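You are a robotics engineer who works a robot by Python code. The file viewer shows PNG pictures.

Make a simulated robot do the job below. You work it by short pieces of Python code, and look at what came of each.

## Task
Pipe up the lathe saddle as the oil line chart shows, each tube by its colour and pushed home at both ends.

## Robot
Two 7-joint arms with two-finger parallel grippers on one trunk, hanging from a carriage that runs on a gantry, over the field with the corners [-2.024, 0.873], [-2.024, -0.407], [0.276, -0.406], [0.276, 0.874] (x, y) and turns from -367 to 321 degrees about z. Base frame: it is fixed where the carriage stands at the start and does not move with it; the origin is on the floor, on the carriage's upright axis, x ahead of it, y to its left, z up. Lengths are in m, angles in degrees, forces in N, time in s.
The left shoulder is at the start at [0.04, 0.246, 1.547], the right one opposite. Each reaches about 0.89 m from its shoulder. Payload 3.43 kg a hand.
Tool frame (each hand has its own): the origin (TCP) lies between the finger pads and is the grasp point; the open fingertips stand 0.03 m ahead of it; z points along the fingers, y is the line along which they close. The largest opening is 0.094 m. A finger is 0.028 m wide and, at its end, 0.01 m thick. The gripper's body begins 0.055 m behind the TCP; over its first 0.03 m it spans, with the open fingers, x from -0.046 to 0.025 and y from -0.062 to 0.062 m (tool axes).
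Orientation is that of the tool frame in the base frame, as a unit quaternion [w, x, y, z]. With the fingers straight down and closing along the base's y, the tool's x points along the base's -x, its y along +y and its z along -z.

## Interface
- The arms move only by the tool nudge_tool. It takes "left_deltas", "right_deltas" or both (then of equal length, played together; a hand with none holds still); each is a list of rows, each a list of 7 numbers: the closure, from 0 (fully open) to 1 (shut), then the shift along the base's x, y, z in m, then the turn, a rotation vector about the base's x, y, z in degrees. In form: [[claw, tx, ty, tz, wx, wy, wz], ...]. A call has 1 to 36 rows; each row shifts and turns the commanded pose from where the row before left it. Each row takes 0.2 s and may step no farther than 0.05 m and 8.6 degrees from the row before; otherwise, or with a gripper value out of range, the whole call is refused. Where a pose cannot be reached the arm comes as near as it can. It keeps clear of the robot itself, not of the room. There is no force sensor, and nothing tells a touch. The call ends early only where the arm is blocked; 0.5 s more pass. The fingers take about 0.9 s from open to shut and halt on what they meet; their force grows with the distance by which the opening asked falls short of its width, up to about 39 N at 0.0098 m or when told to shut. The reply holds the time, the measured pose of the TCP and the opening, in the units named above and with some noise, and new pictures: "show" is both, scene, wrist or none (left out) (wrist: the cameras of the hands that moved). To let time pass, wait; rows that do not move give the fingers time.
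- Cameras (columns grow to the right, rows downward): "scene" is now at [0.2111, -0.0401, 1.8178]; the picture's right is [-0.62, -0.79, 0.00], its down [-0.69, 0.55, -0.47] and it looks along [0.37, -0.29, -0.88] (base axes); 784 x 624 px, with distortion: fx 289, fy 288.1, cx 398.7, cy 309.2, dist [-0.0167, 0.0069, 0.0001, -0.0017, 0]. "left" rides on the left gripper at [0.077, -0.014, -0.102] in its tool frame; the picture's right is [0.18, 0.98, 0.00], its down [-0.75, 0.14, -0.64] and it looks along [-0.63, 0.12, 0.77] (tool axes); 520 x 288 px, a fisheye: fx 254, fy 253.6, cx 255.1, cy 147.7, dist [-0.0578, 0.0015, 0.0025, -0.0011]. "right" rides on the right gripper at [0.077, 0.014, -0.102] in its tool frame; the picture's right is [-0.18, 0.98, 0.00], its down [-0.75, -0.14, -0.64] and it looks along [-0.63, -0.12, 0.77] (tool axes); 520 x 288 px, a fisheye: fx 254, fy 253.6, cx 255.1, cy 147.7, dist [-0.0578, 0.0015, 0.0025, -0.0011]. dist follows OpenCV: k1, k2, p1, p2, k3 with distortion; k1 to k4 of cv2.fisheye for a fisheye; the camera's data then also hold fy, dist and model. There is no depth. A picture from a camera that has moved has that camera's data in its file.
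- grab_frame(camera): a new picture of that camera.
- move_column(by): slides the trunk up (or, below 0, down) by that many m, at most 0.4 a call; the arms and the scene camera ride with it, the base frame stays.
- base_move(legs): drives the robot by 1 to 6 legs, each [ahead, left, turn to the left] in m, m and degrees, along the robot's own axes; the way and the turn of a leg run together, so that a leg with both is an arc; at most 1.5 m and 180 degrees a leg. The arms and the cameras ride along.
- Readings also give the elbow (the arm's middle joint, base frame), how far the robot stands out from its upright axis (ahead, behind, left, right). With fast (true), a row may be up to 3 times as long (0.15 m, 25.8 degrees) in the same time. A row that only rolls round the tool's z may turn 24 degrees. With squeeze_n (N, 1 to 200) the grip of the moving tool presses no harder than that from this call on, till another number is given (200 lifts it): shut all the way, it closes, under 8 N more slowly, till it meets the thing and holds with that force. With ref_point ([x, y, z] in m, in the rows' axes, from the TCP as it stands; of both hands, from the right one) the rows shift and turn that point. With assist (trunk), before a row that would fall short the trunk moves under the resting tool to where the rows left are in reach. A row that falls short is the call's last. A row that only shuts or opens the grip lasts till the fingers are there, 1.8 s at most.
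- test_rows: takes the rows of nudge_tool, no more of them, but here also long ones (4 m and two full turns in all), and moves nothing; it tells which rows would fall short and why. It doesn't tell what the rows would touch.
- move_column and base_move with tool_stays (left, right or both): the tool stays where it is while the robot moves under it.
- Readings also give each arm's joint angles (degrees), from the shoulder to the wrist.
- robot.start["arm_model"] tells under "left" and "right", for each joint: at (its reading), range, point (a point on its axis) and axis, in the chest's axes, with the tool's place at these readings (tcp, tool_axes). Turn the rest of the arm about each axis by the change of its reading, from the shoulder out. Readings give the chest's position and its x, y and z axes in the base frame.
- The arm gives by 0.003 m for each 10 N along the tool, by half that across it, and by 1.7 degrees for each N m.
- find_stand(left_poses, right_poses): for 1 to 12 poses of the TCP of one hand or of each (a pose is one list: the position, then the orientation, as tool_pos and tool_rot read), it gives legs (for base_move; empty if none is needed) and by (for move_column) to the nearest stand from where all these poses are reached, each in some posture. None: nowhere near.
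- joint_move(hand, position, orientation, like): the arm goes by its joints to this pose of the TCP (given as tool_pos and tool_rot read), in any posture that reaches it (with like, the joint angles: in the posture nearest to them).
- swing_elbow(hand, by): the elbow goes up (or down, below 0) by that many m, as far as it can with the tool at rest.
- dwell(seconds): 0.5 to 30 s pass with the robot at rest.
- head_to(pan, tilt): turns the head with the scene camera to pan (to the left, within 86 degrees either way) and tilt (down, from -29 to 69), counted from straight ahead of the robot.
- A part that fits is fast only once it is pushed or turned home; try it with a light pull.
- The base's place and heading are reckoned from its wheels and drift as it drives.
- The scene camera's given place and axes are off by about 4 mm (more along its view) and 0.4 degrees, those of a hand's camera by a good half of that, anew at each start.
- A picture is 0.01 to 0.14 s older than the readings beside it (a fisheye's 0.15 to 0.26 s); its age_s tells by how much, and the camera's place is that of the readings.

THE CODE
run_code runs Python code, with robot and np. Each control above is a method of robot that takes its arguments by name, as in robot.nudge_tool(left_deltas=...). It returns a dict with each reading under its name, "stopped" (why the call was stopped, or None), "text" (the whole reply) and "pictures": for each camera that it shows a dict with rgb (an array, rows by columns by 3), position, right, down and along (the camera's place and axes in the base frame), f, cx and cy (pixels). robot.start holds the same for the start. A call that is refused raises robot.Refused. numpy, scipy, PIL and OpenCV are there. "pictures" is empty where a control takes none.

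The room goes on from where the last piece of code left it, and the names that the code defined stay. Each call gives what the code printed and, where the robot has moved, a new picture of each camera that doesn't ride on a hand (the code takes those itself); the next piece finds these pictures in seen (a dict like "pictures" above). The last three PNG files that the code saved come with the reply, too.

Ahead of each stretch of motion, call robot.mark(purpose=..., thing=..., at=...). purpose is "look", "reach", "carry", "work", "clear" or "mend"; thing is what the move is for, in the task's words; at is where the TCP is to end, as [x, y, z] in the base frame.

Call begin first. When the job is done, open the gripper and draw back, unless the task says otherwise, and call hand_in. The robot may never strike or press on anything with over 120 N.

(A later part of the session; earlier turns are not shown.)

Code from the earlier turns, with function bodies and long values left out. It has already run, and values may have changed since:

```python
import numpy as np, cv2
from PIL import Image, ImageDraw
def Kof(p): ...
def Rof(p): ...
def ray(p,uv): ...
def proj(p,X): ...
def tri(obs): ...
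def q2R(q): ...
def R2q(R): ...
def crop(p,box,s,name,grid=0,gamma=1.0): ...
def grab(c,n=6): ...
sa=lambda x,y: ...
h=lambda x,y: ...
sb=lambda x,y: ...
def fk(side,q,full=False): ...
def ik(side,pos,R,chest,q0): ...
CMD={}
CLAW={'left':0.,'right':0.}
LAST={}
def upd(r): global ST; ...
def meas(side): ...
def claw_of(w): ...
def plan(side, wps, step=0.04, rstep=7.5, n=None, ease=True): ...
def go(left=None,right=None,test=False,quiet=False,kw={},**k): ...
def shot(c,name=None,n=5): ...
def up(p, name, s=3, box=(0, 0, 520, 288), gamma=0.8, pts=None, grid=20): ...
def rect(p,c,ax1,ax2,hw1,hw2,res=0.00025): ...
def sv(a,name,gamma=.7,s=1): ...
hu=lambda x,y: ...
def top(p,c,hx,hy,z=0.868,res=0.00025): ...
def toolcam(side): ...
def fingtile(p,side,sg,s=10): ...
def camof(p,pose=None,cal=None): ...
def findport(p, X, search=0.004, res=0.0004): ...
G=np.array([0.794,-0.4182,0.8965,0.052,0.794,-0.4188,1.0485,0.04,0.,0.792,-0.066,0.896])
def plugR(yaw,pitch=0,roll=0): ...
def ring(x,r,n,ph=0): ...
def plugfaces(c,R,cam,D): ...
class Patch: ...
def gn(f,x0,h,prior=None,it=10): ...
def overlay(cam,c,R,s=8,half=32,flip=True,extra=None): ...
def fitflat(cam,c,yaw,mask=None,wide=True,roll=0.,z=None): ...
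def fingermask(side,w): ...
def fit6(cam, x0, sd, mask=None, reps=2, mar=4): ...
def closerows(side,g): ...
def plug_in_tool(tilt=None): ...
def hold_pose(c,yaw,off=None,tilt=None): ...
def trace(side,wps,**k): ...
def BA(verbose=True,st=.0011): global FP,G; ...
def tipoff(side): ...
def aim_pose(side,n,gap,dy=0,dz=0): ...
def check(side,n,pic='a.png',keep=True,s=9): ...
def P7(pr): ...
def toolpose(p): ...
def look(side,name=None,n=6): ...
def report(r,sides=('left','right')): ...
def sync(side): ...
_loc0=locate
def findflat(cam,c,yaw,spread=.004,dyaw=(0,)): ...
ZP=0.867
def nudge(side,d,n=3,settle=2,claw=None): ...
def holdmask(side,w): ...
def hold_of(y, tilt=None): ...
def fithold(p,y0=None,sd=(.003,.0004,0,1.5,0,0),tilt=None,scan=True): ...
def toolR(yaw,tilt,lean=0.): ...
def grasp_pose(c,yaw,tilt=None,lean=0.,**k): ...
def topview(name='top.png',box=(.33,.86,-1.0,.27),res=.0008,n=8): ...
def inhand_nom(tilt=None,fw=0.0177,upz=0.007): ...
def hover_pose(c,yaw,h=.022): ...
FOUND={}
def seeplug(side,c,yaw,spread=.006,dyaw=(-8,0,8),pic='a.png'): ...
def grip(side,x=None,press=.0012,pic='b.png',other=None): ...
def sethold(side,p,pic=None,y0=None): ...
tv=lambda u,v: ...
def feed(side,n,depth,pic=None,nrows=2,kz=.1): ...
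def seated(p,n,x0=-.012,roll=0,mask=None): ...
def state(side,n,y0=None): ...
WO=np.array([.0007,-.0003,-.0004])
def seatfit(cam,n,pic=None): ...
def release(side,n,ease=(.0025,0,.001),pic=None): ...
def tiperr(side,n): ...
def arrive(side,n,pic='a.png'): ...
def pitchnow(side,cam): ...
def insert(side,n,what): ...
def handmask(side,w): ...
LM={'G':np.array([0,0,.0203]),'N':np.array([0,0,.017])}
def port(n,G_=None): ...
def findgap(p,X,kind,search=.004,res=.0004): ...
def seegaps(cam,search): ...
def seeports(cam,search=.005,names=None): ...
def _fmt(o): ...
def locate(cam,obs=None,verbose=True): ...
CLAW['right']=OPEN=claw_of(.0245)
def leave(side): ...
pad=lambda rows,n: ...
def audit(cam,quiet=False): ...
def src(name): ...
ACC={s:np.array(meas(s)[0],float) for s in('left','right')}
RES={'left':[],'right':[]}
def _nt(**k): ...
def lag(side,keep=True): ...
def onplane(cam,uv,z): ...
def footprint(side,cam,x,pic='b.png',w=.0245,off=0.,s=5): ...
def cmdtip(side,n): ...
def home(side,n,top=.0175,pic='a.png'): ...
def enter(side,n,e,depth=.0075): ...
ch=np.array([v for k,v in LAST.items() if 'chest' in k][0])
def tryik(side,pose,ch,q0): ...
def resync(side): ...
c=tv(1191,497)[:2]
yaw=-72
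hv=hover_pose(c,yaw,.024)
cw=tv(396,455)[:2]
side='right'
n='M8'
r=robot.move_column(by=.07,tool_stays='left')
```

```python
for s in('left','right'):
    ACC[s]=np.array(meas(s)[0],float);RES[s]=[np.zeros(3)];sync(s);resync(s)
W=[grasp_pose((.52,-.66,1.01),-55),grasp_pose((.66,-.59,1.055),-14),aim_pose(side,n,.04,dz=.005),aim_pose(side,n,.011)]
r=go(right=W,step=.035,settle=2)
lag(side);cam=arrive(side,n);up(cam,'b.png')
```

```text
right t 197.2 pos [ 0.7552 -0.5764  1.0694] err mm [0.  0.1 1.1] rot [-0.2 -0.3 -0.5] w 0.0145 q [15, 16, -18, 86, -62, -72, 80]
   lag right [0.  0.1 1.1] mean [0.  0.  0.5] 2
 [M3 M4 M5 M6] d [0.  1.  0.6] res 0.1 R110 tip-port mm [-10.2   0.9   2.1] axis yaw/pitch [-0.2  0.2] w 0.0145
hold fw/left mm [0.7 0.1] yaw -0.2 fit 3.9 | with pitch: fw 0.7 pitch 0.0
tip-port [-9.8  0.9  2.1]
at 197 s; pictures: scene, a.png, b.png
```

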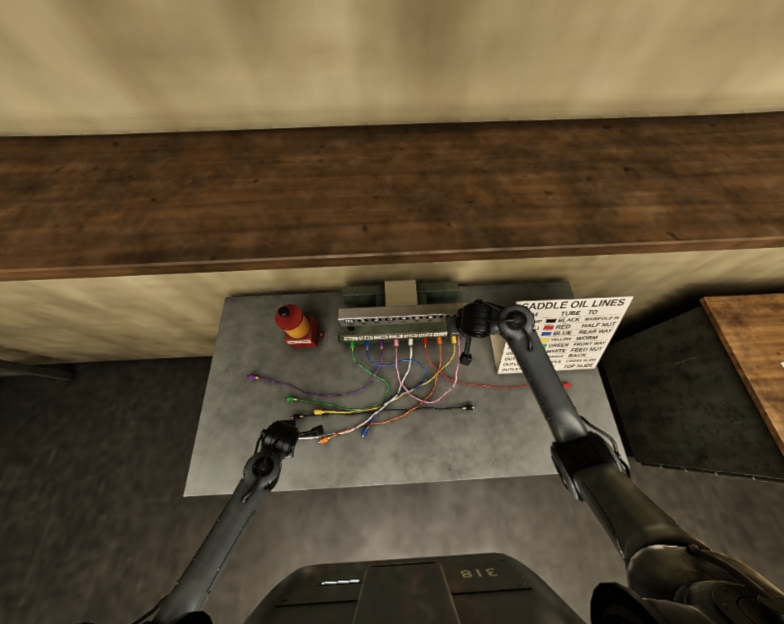

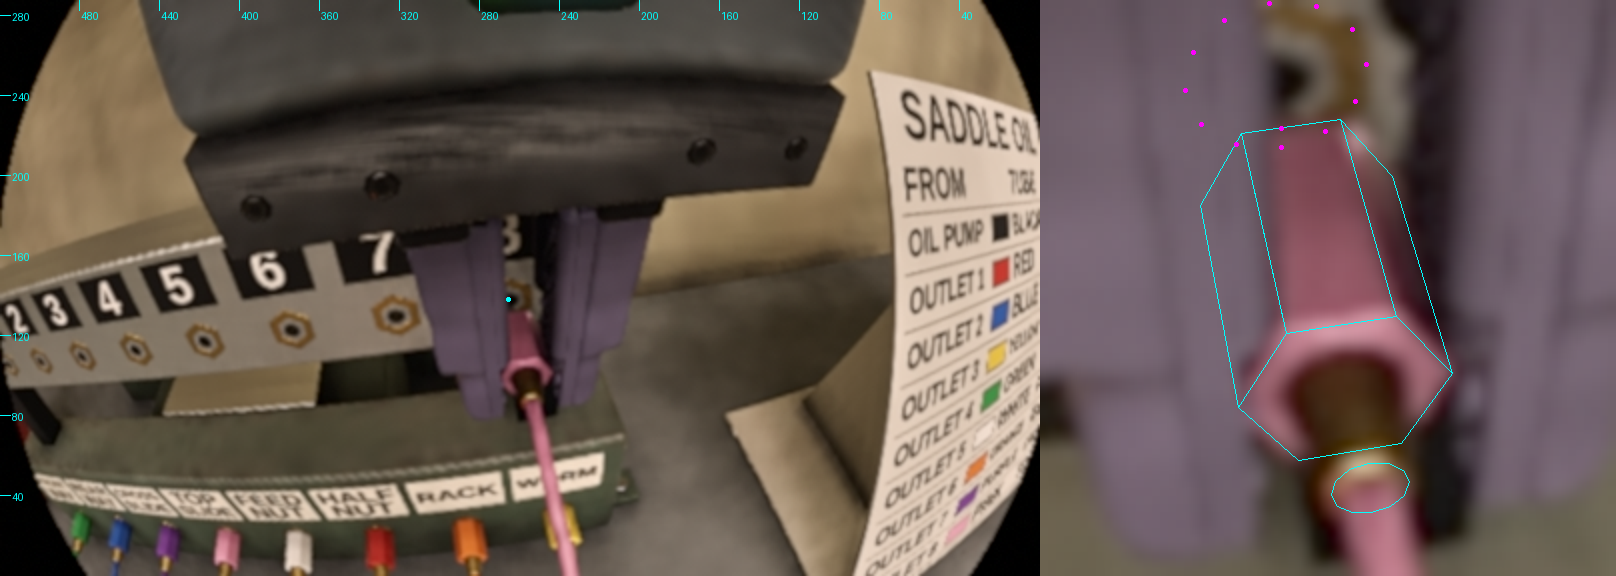

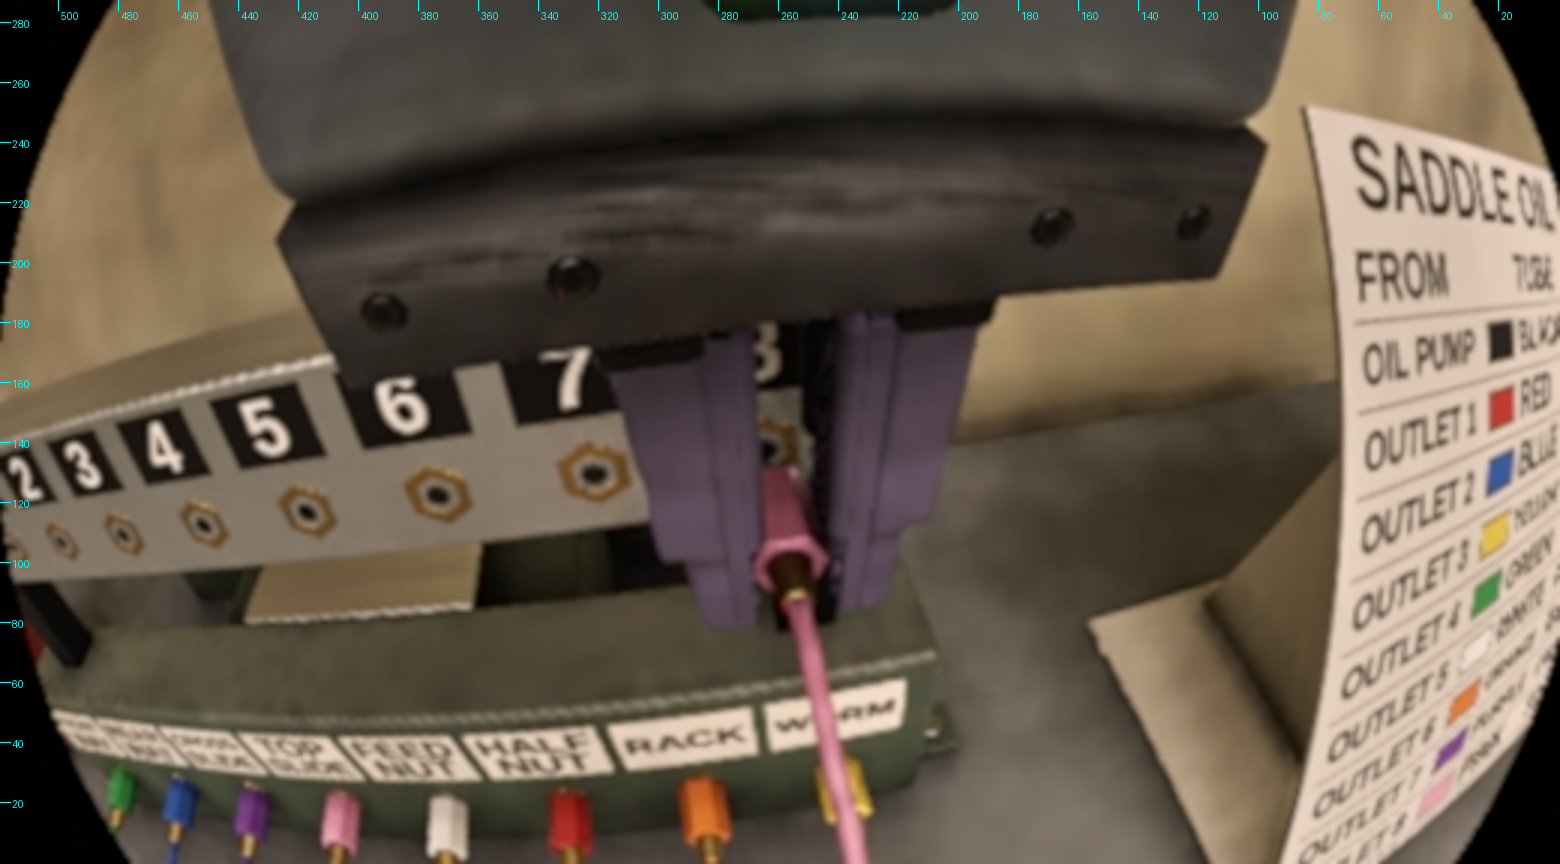

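```python
import cv2
from scipy.ndimage import map_coordinates, gaussian_filter
def rectface(cam,x,ys,zs):
    Y,Z=np.meshgrid(ys,zs);X=x-G[8]*(Y-G[5]);uv=proj(cam,np.c_[X.ravel(),Y.ravel(),Z.ravel()])
    im=np.asarray(cam['rgb'],float);return np.stack([map_coordinates(im[...,k],[uv[:,1],uv[:,0]],order=1,mode='nearest').reshape(Y.shape) for k in range(3)],-1)
ys=np.arange(-.38,-.60,-.00015);zs=np.arange(1.095,1.025,-.00015)
A=rectface(cam,G[4],ys,zs).astype(np.uint8).copy()
for i in range(3,9):
    p=port('M%d'%i);cv2.circle(A,(int((-.38-p[1])/.00015),int((1.095-p[2])/.00015)),2,(0,255,255),-1)
for z in np.arange(1.03,1.095,.01): cv2.line(A,(0,int((1.095-z)/.00015)),(20,int((1.095-z)/.00015)),(0,255,255),1)
Image.fromarray(A).save('b.png')
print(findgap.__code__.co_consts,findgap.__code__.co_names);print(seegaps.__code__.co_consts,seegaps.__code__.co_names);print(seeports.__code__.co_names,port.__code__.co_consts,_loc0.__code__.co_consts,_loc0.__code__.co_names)
print(src('findport'))
```

```text
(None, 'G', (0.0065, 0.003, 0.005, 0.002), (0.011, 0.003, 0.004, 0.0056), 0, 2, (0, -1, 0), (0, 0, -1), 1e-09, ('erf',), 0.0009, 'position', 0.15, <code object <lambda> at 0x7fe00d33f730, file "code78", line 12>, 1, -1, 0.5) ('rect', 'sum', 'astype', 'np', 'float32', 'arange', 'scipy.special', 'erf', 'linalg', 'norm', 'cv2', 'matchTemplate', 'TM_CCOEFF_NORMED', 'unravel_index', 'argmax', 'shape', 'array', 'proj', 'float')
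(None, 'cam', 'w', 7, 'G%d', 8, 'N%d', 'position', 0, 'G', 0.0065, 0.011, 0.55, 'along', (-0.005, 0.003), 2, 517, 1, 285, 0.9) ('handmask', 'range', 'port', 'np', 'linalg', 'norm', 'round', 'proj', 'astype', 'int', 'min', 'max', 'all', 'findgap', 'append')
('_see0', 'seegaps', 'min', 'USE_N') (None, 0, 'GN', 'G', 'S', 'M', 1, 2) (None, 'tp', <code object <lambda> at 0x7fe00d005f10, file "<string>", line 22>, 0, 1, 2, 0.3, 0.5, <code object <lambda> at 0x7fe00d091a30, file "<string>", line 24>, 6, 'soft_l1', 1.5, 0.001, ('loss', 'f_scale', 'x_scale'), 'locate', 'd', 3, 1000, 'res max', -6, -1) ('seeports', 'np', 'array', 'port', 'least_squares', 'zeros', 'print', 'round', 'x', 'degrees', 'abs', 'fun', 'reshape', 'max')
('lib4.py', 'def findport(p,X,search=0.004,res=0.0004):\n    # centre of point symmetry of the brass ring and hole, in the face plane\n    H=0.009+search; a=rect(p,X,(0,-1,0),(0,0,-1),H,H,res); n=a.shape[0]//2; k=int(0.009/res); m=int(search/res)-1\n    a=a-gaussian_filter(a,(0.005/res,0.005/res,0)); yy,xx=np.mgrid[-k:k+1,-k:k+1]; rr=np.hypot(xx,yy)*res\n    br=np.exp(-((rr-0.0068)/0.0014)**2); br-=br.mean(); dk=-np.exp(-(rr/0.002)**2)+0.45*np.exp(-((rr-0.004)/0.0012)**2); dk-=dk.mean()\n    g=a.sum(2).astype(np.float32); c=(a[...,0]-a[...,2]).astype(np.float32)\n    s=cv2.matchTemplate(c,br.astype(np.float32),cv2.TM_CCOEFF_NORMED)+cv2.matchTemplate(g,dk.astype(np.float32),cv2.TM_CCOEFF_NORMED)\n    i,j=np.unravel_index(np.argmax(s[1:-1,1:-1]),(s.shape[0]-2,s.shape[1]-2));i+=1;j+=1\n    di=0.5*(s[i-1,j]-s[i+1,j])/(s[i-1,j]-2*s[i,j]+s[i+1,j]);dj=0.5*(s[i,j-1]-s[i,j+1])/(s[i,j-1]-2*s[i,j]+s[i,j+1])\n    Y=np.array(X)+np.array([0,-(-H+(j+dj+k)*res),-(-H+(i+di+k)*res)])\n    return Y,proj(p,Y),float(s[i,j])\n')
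at 197 s; pictures: b.png
```

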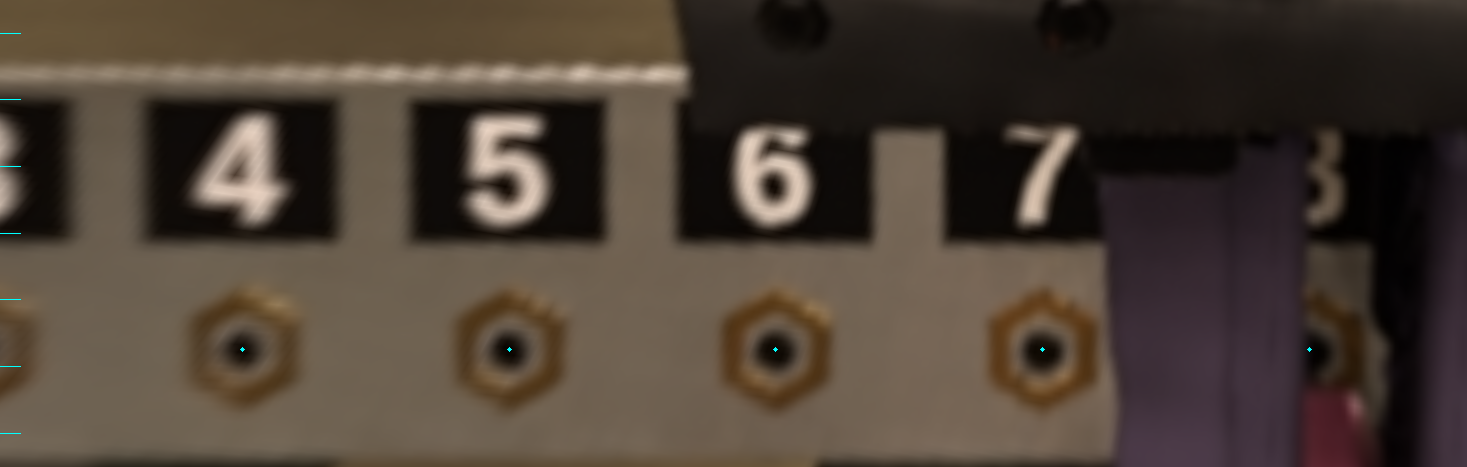

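```python
LM['N']=np.array([0,0,.01625])
for i in range(1,8):
    nn='N%d'%i;X=port(nn);Y,u,s=findgap(cam,X,'N',search=.003);print(nn,np.round(X,4),np.round((Y-X)*1000,2),round(s,2))
for i in range(2,8):
    nn='M%d'%i;X=port(nn);Y,u,s=findport(cam,X,search=.003);print(nn,np.round((Y-X)*1000,2),round(s,2))
print([(a,round(c,2)) for a,b,c in seegaps(cam,.003)])
```

```text
N1 [ 0.7964 -0.3163  1.0589] [ 0.   -0.12  0.23] 0.98
N2 [ 0.7965 -0.3563  1.0589] [0.   0.04 0.27] 0.99
N3 [ 0.7966 -0.3964  1.0589] [0.  0.2 0.1] 0.99
N4 [ 0.7967 -0.4364  1.0589] [0.   0.26 0.  ] 0.99
N5 [ 0.7968 -0.4764  1.0589] [ 0.    0.23 -0.16] 0.99
N6 [ 0.797  -0.5164  1.0589] [ 0.    0.15 -0.22] 0.99
N7 [ 0.7971 -0.5564  1.0589] [ 0.   -1.23 -4.21] 0.63
M2 [ 0.   -0.05  0.11] 1.06
M3 [ 0.   -0.02  0.12] 1.23
M4 [ 0.   -0.08  0.06] 1.36
M5 [ 0.    0.01 -0.05] 1.5
M6 [ 0.    0.01 -0.08] 1.48
M7 [ 0.    0.04 -0.23] 1.48
[('N3', 0.99), ('N4', 0.99), ('N5', 0.99), ('N6', 0.99)]
at 197 s; pictures: none, as the robot has not moved
```

```python
LM['N']=np.array([-.0002,0,.01635]);USE_N=True
cam,e=check(side,n,pic=None,keep=False);print(np.round(cmdtip(side,n)*1000,1))
x=insert(side,n,'pink tube into outlet 8');CLAW[side]=OPEN;lag(side)
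```

```text
[M3 M4 M5 M6 N3 N4 N5 N6] d [0.1 0.9 0.8] res 0.1 R111 tip-port mm [-9.8  0.8  2.2] axis yaw/pitch [-0.2  0.2] w 0.0145
[-10.5  -0.3   0.7]
 [M3 M4 M5 M6 N3 N4 N5 N6] d [0.  0.3 1. ] res 0.1 R112 tip-port mm [-1.2  0.2 -0.1] axis yaw/pitch [0.4 0.3] w 0.0145
 [M3 M4 M5 M6 N4 N5 N6] d [-1.   0.6  0.3] res 0.1 R113 tip-port mm [ 3.  0. -0.] axis yaw/pitch [ 0.7 -0.1] w 0.0145
   pitch -0.0 -1.7 slip -0.7
   cmd tip [ 7.2 -0.8 -0.7]
 [M3 M4 M5 M6 M7 N4 N5 N6] d [0.  0.5 0.2] res 0.1 R114 tip-port mm [ 7.8  0.1 -0.1] axis yaw/pitch [ 0.8 -1.1] w 0.0145
   pitch -1.0 slip -0.6
 [M3 M4 M5 M6 M7 N4 N5 N6] d [0.2 0.  0.7] res 0.1 R115 tip-port mm [ 8.   0.1 -0.3] axis yaw/pitch [ 0.7 -1.5] w 0.0145
   pitch -1.1 slip -0.8
 [M3 M4 M5 M6 M7 N4 N5 N6] d [-0.6  0.4  0.8] res 0.1 R116 tip-port mm [ 8.1  0.1 -0.3] axis yaw/pitch [0.5 0.3] w 0.0145
   under light pull moved 0.0 cmd tip [ 5.7 -0.9 -1.7]
 [M3 M4 M5 M6 N4 N5 N6] d [-0.2 -0.   0.6] res 0.1 R117 tip-port mm [ 6.7 -1.4 -0.4] axis yaw/pitch [ 0.5 -0.2] w 0.0244
seat M8 [-11.47  -0.16  -0.42] [0.5 0.5 1.9] 2.19
   lag right [ 0.  -0.1  1. ] mean [ 0.  -0.   0.7] 3
at 204 s; pictures: scene, a.png
```

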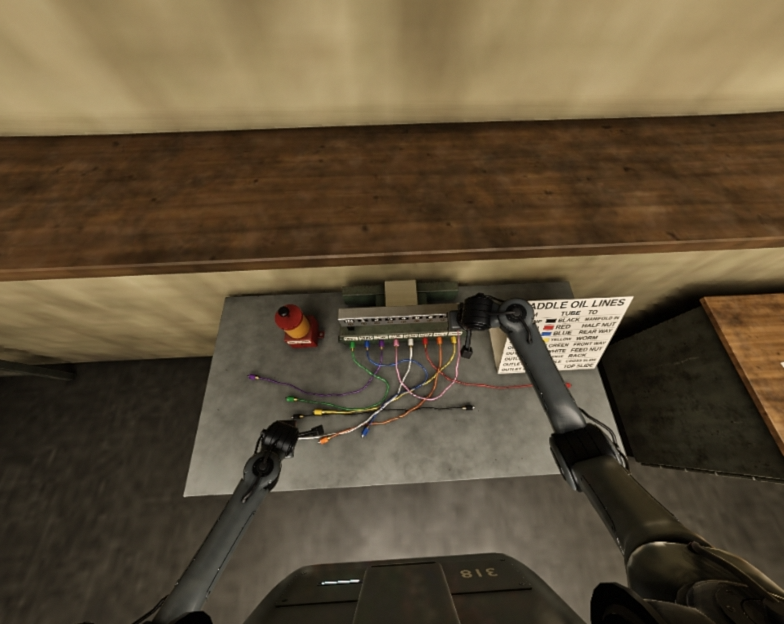

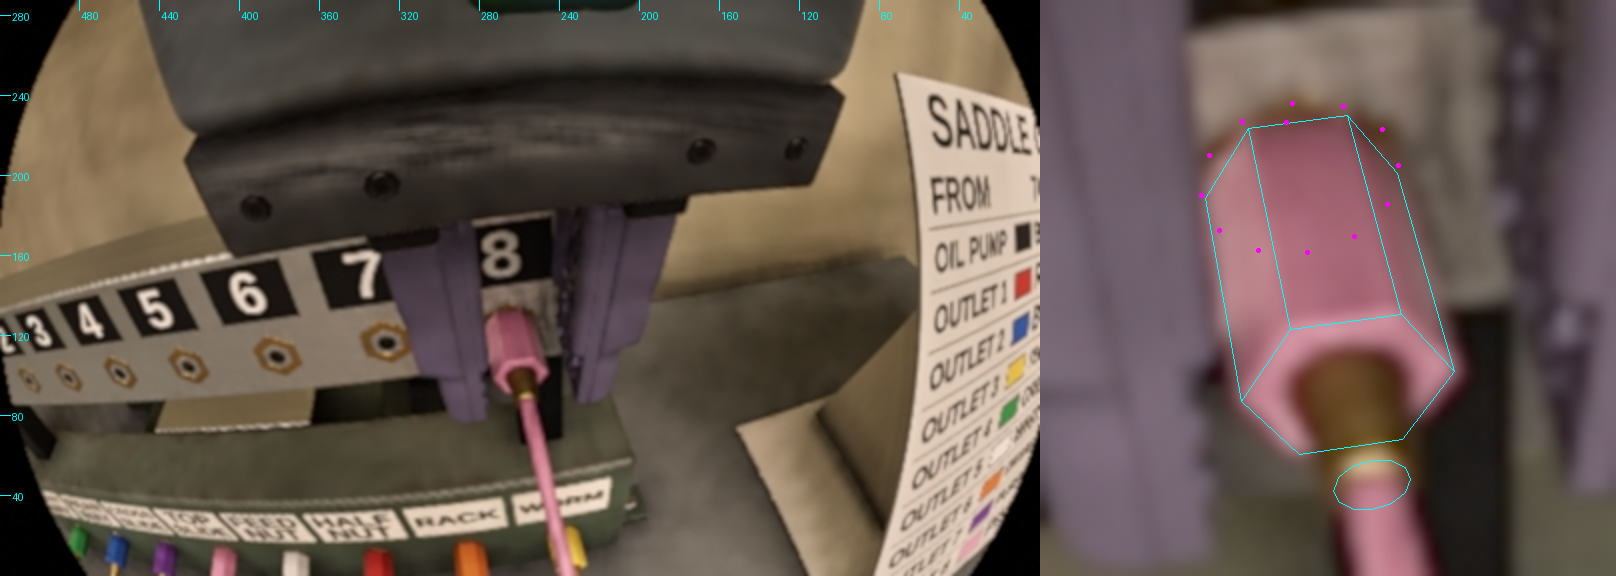

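```python
x=seeplug('left',cw,90,.008,(-8,0,8))
S=topview()
print(tv(1538,310),tv(1520,311))
```

```text
plug [ 0.4885 -0.0474  0.867  89.6268] fit 1.72 | free pitch/roll [2.8 2.9] 1.48
[ 0.605  -0.9594  0.867 ] [ 0.6042 -0.945   0.867 ]
at 204 s; pictures: a.png, top.png
```

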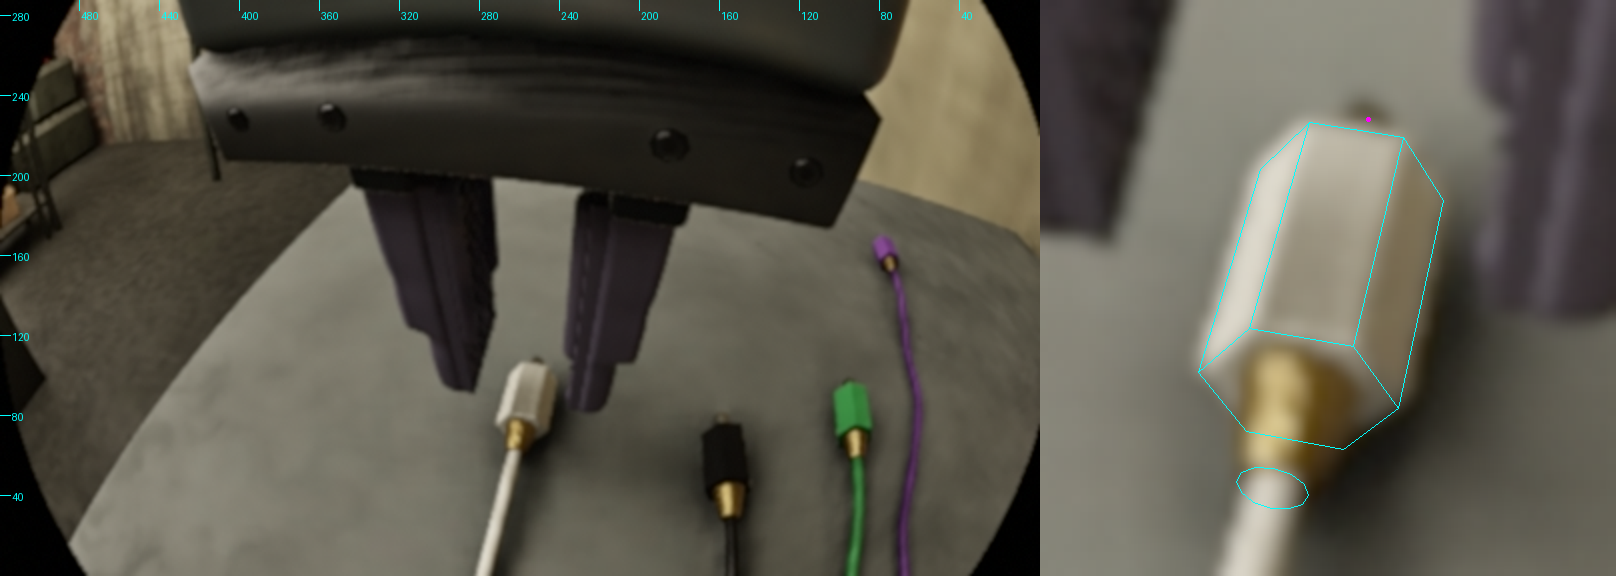

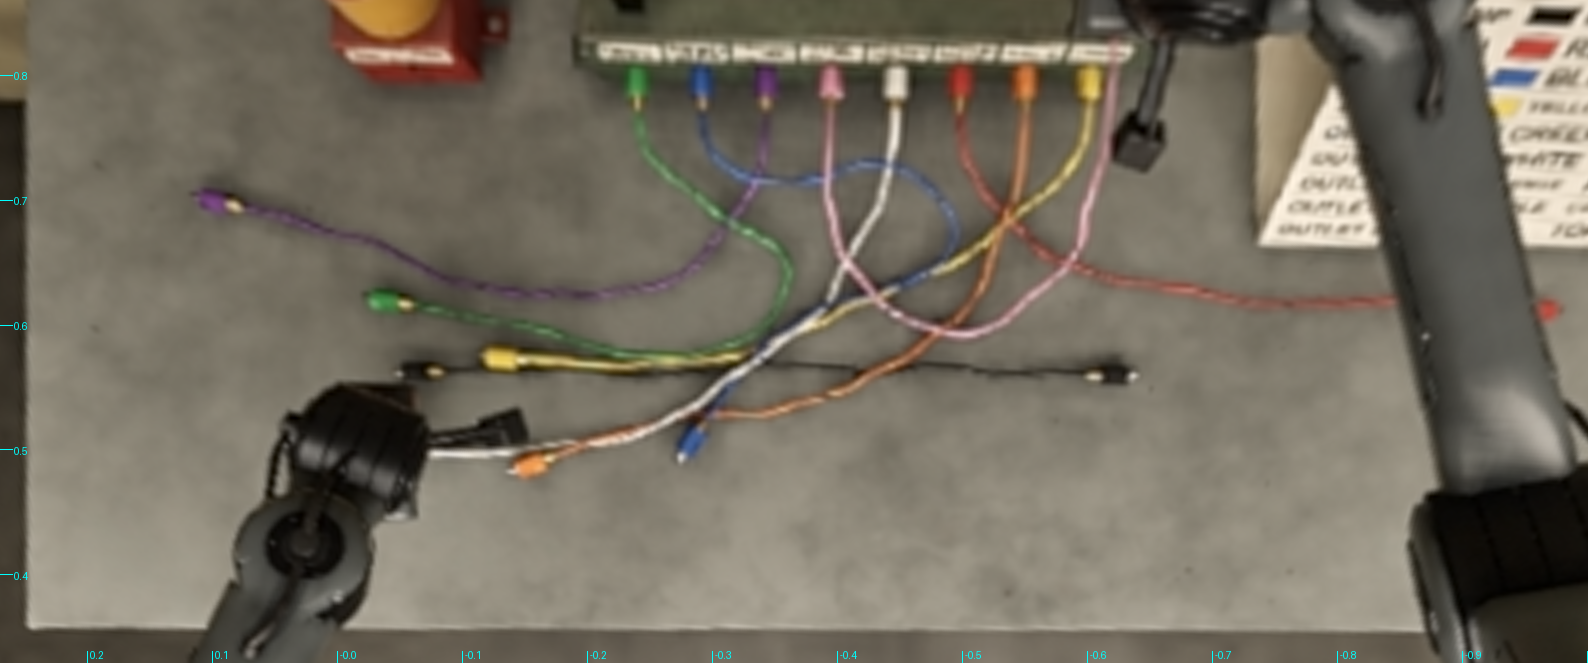

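```python
side='left';n='M5'
robot.mark(purpose='reach',thing='white tube',at=[float(v) for v in grasp_pose(FOUND[side][1][:3],FOUND[side][1][3])[0]])
y=grip(side,pic='b.png');resync('left');resync('right')
W=[grasp_pose((.486,-.056,.90),88),grasp_pose((.49,-.135,1.02),74),grasp_pose((.58,-.27,1.115),44),grasp_pose((.68,-.41,1.095),10),aim_pose(side,n,.03,dz=.016),aim_pose(side,n,.008)]
cr=np.array([.605,-.9594]);hvr=hover_pose(cr,-93,.024)
WR=[leave('right'),grasp_pose((.64,-.63,1.085),-28),grasp_pose((.585,-.83,.99),-70),grasp_pose((.600,-.95,.92),-90),hvr]
go(left=W,right=WR,step=.035,settle=2,test=True)
```

```text
left t 205.4 pos [ 0.4888 -0.0619  0.8914] err mm [ 0.4 -2.6  0.1] rot [-0.1  0.3 -0.1] w 0.0142 q [-24, 21, -17, 89, 2, -65, 112]
hold fw/left mm [ 1.4 -0. ] yaw -1.5 fit 3.5 | with pitch: fw 1.5 pitch 0.8
23 rows: every row is in reach
at 205 s; pictures: scene, b.png
```

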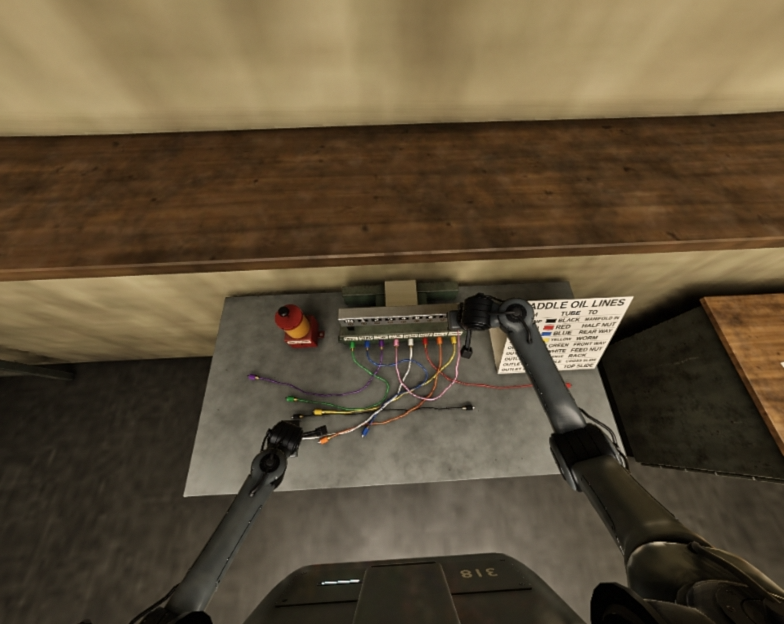

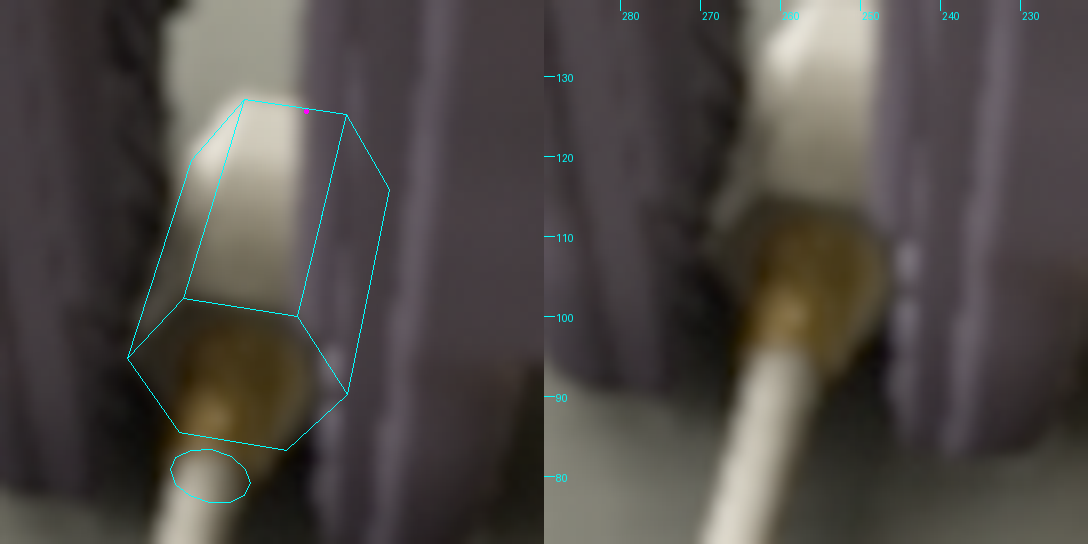

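```python
robot.mark(purpose='carry',thing='white tube',at=list(map(float,aim_pose(side,n,.008)[0])))
r=go(left=[grasp_pose((.486,-.056,.90),88),grasp_pose((.475,-.14,1.035),74)],right=WR[:2],step=.035,settle=0)
S=topview()
```

```text
left t 207.3 pos [ 0.4717 -0.1521  1.0596] err mm [-0.  -0.7 -0.9] rot [0.  0.  0.4] w 0.0142 q [-25, 37, -35, 125, 7, -90, 115]
right t 207.3 pos [ 0.6327 -0.6255  1.1108] err mm [ 3.2 -1.1  0.3] rot [-0.  -0.3 -0.1] w 0.0244 q [-10, 1, 7, 115, -66, -93, 87]
at 207 s; pictures: scene, top.png
```

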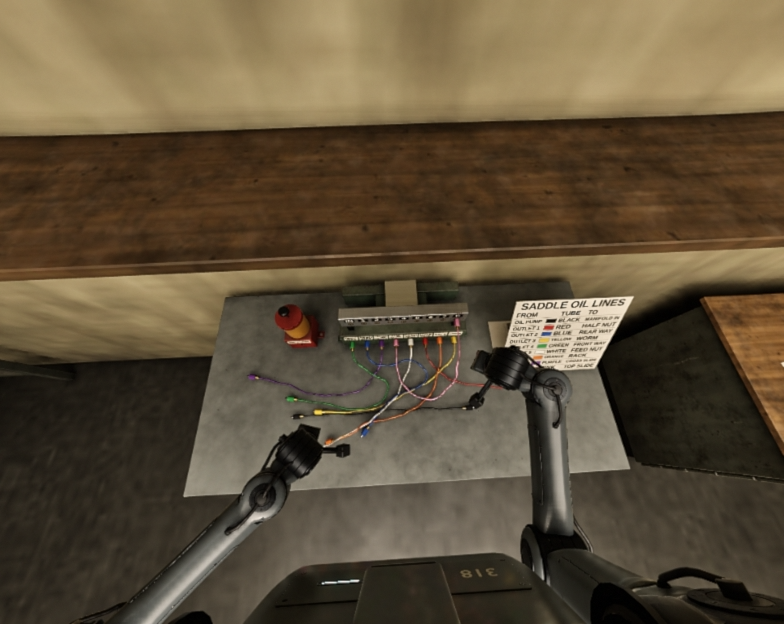

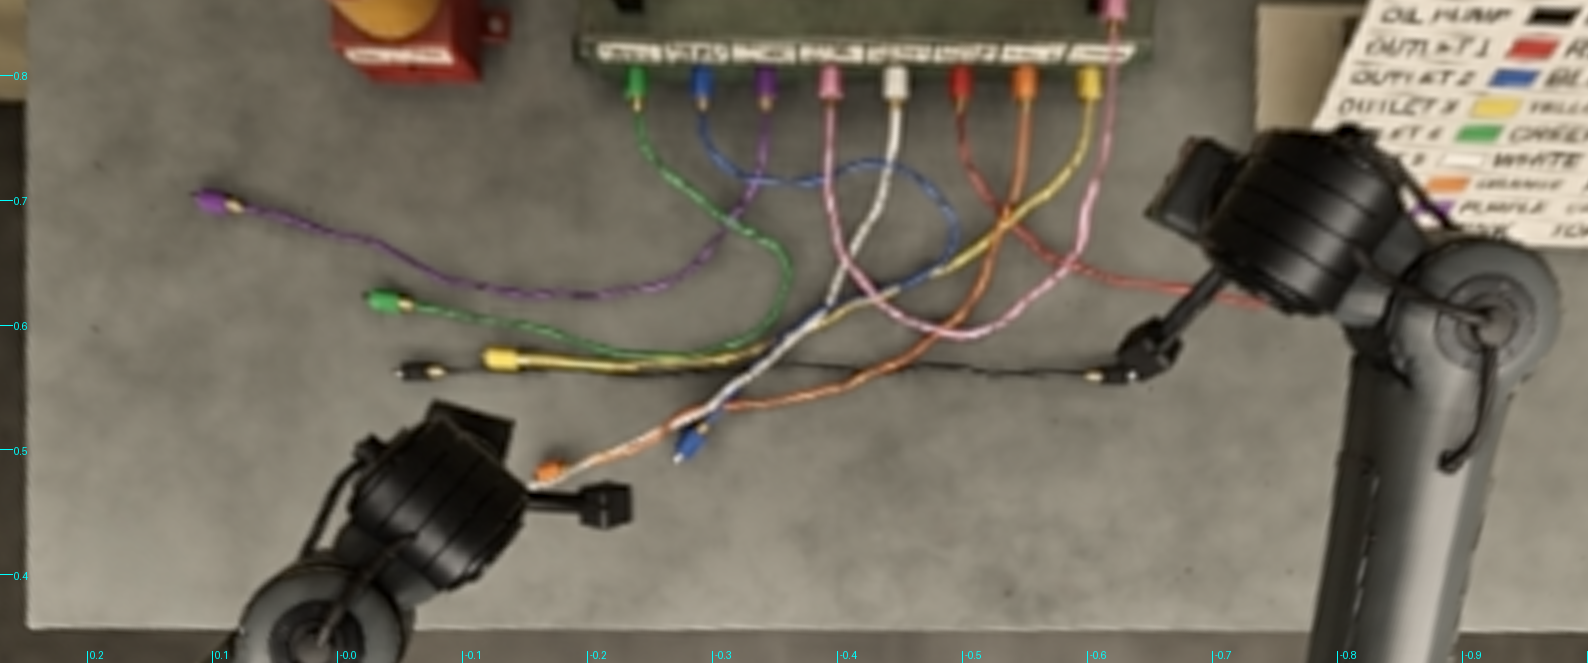

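```python
p=shot('left',None,6);up(p,'a.png')
im=Image.open('top.png');im.crop((480,330,830,530)).resize((1400,800),Image.LANCZOS).save('b.png')
```

```text
at 207 s; pictures: a.png, b.png
```

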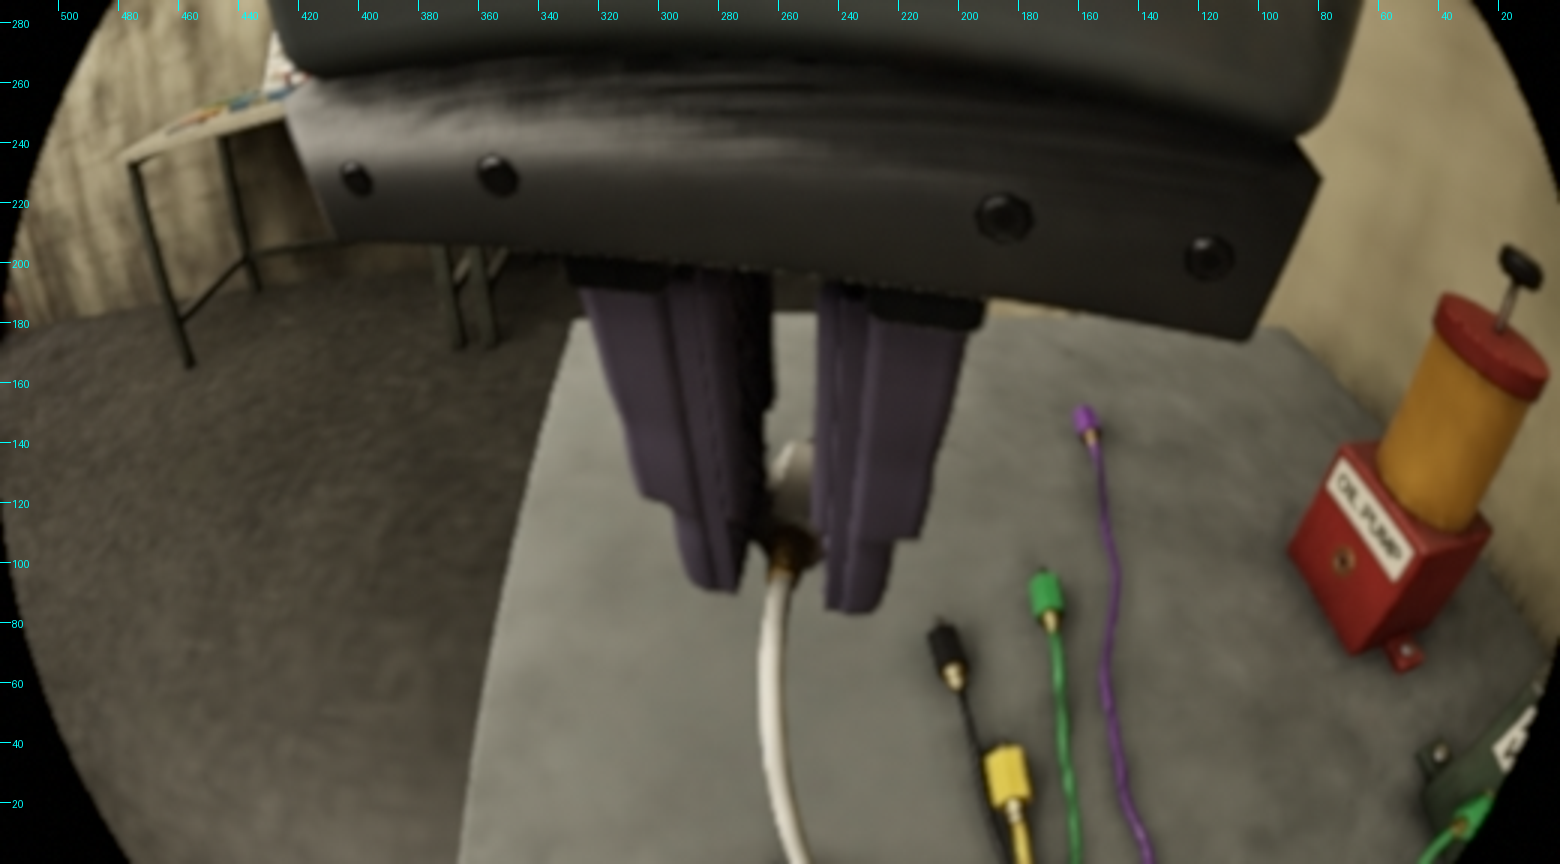

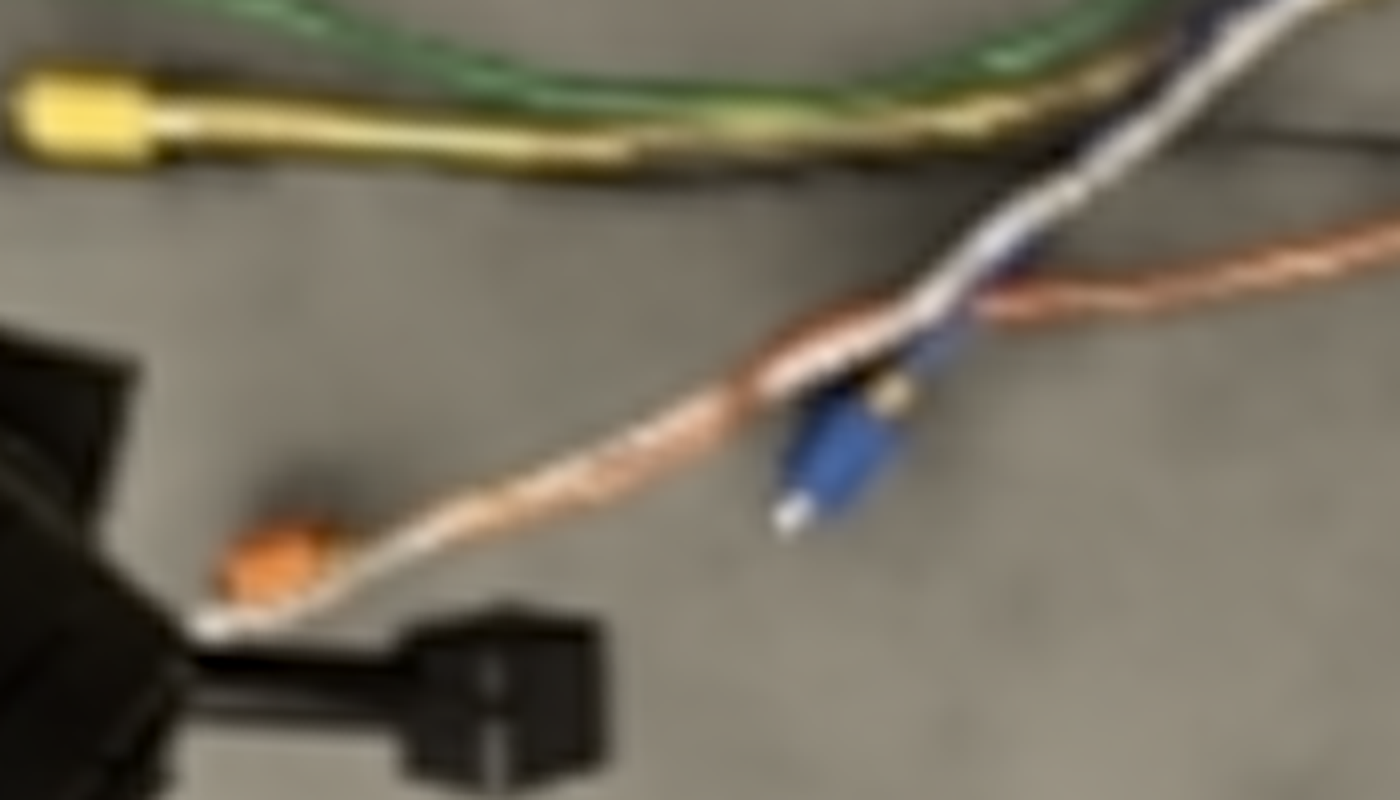

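```python
print(tv(550,470),tv(666,428))
resync('left');resync('right')
c=np.array([.503,-.050]);g=grasp_pose(np.r_[c,ZP+.0003],92)
robot.mark(purpose='mend',thing='white tube',at=list(map(float,g[0])))
r=go(left=[grasp_pose((.512,-.075,.93),88),grasp_pose((.505,-.052,.882),92),g],right=WR[2:],step=.035,settle=1)
S=topview()
```

```text
[ 0.477 -0.169  0.867] [ 0.5106 -0.2618  0.867 ]
left t 210.4 pos [ 0.5034 -0.0621  0.8924] err mm [-0.  -0.2 -0.4] rot [-0.2  0.1  0.1] w 0.0142 q [-22, 20, -16, 88, 3, -66, 112]
right t 210.4 pos [ 0.607  -0.9481  0.9145] err mm [ 1.4 -0.6 -2. ] rot [-0.1  0.1 -0.2] w 0.0244 q [-1, 27, 10, 58, -25, -58, 105]
at 210 s; pictures: scene, top.png
```

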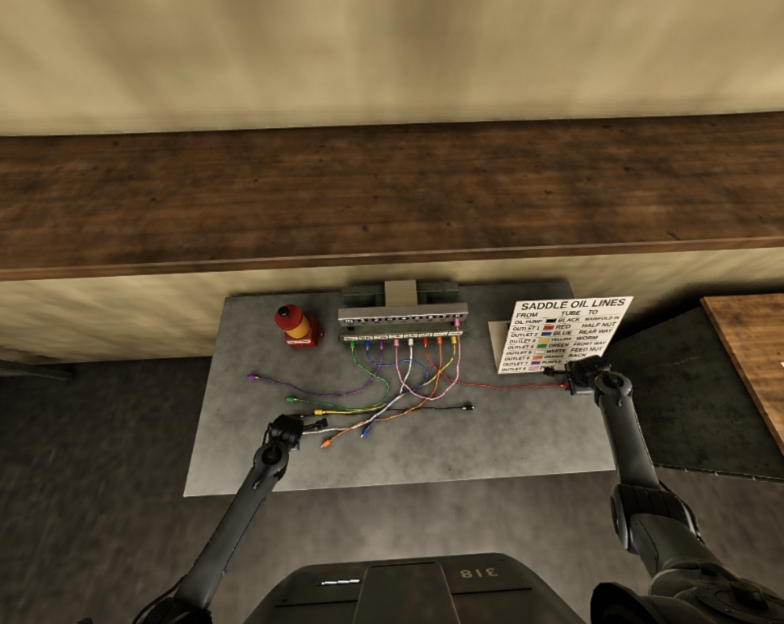

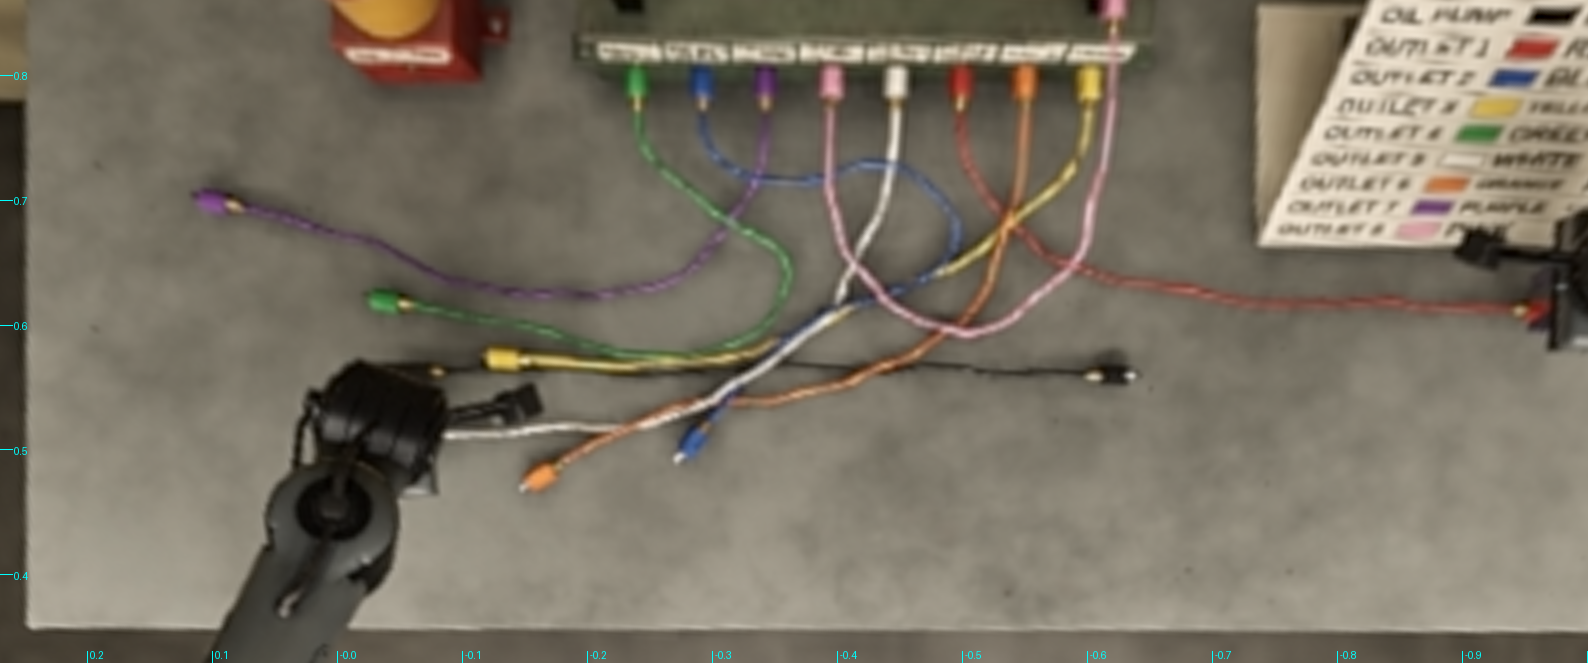

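```python
c=tv(540,476)[:2];d=tv(524,488)-tv(558,464);yaw=float(np.degrees(np.arctan2(d[1],d[0])));print(c,yaw)
hv=hover_pose(c,yaw,.024)
robot.mark(purpose='mend',thing='orange tube',at=list(map(float,hv[0])))
r=robot.nudge_tool(left_deltas=[[OPEN,0,0,0,0,0,0]]*2);upd(r);CLAW['left']=OPEN
t,R=CMD['left']
r=go(left=[(t+[0,-.004,.026],R),grasp_pose((.48,-.14,.903),112),hv],step=.035,settle=2)
lag('left')
x=seeplug('left',c,yaw,.008,(-10,0,10))
```

```text
[ 0.4722 -0.161 ] 125.21759296819269
left t 213.6 pos [ 0.4765 -0.1724  0.9164] err mm [-2.6 -1.7 -0.1] rot [-0.4  0.   0.1] w 0.0246 q [-20, 12, -28, 91, 27, -79, 130]
   lag left [-2.6 -1.7 -0.1] mean [-1.3 -0.8 -0. ] 2
plug [  0.47    -0.1596   0.867  121.7837] fit 1.86 | free pitch/roll [-0.   1.9] 1.77
at 214 s; pictures: scene, a.png
```

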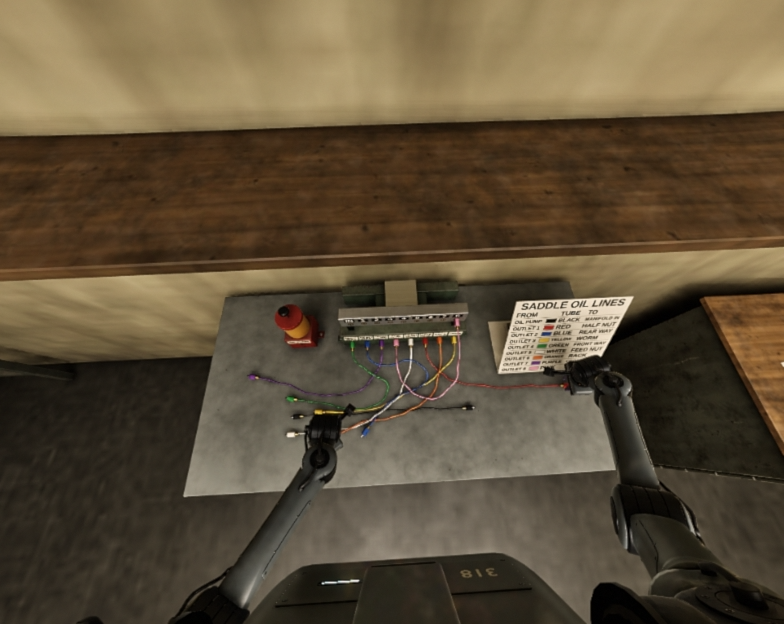

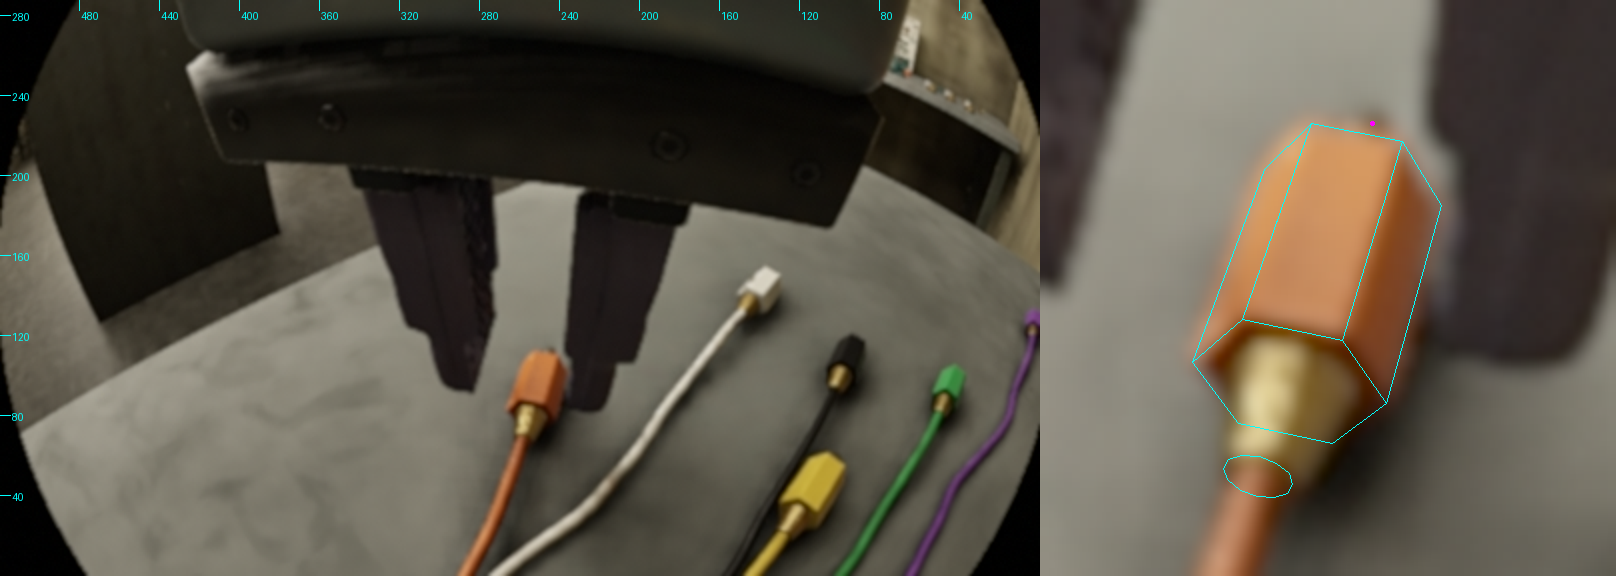

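```python
cam=camof(FOUND['left'][0])
f=lambda X,Y,z=.8625:np.round(onplane(cam,(520-X/2,288-Y/2),z),4)
print('white',[f(*a) for a in[(700,362),(668,405),(630,460),(590,505),(540,540),(500,570)]])
print('black',[f(*a) for a in[(822,412),(795,465),(765,515),(735,565)]]);print('yellow plug',f(815,490,.867),f(760,565))
```

```text
white [array([ 0.4997, -0.1028,  0.8625]), array([ 0.5026, -0.1294,  0.8625]), array([ 0.5072, -0.1566,  0.8625]), array([ 0.5091, -0.1775,  0.8625]), array([ 0.5072, -0.1959,  0.8625]), array([ 0.5068, -0.2103,  0.8625])]
black [array([ 0.5519, -0.0902,  0.8625]), array([ 0.5529, -0.1204,  0.8625]), array([ 0.5534, -0.1446,  0.8625]), array([ 0.5549, -0.1653,  0.8625])]
yellow plug [ 0.5635 -0.1289  0.867 ] [ 0.5616 -0.1606  0.8625]
at 214 s; pictures: none, as the robot has not moved
```

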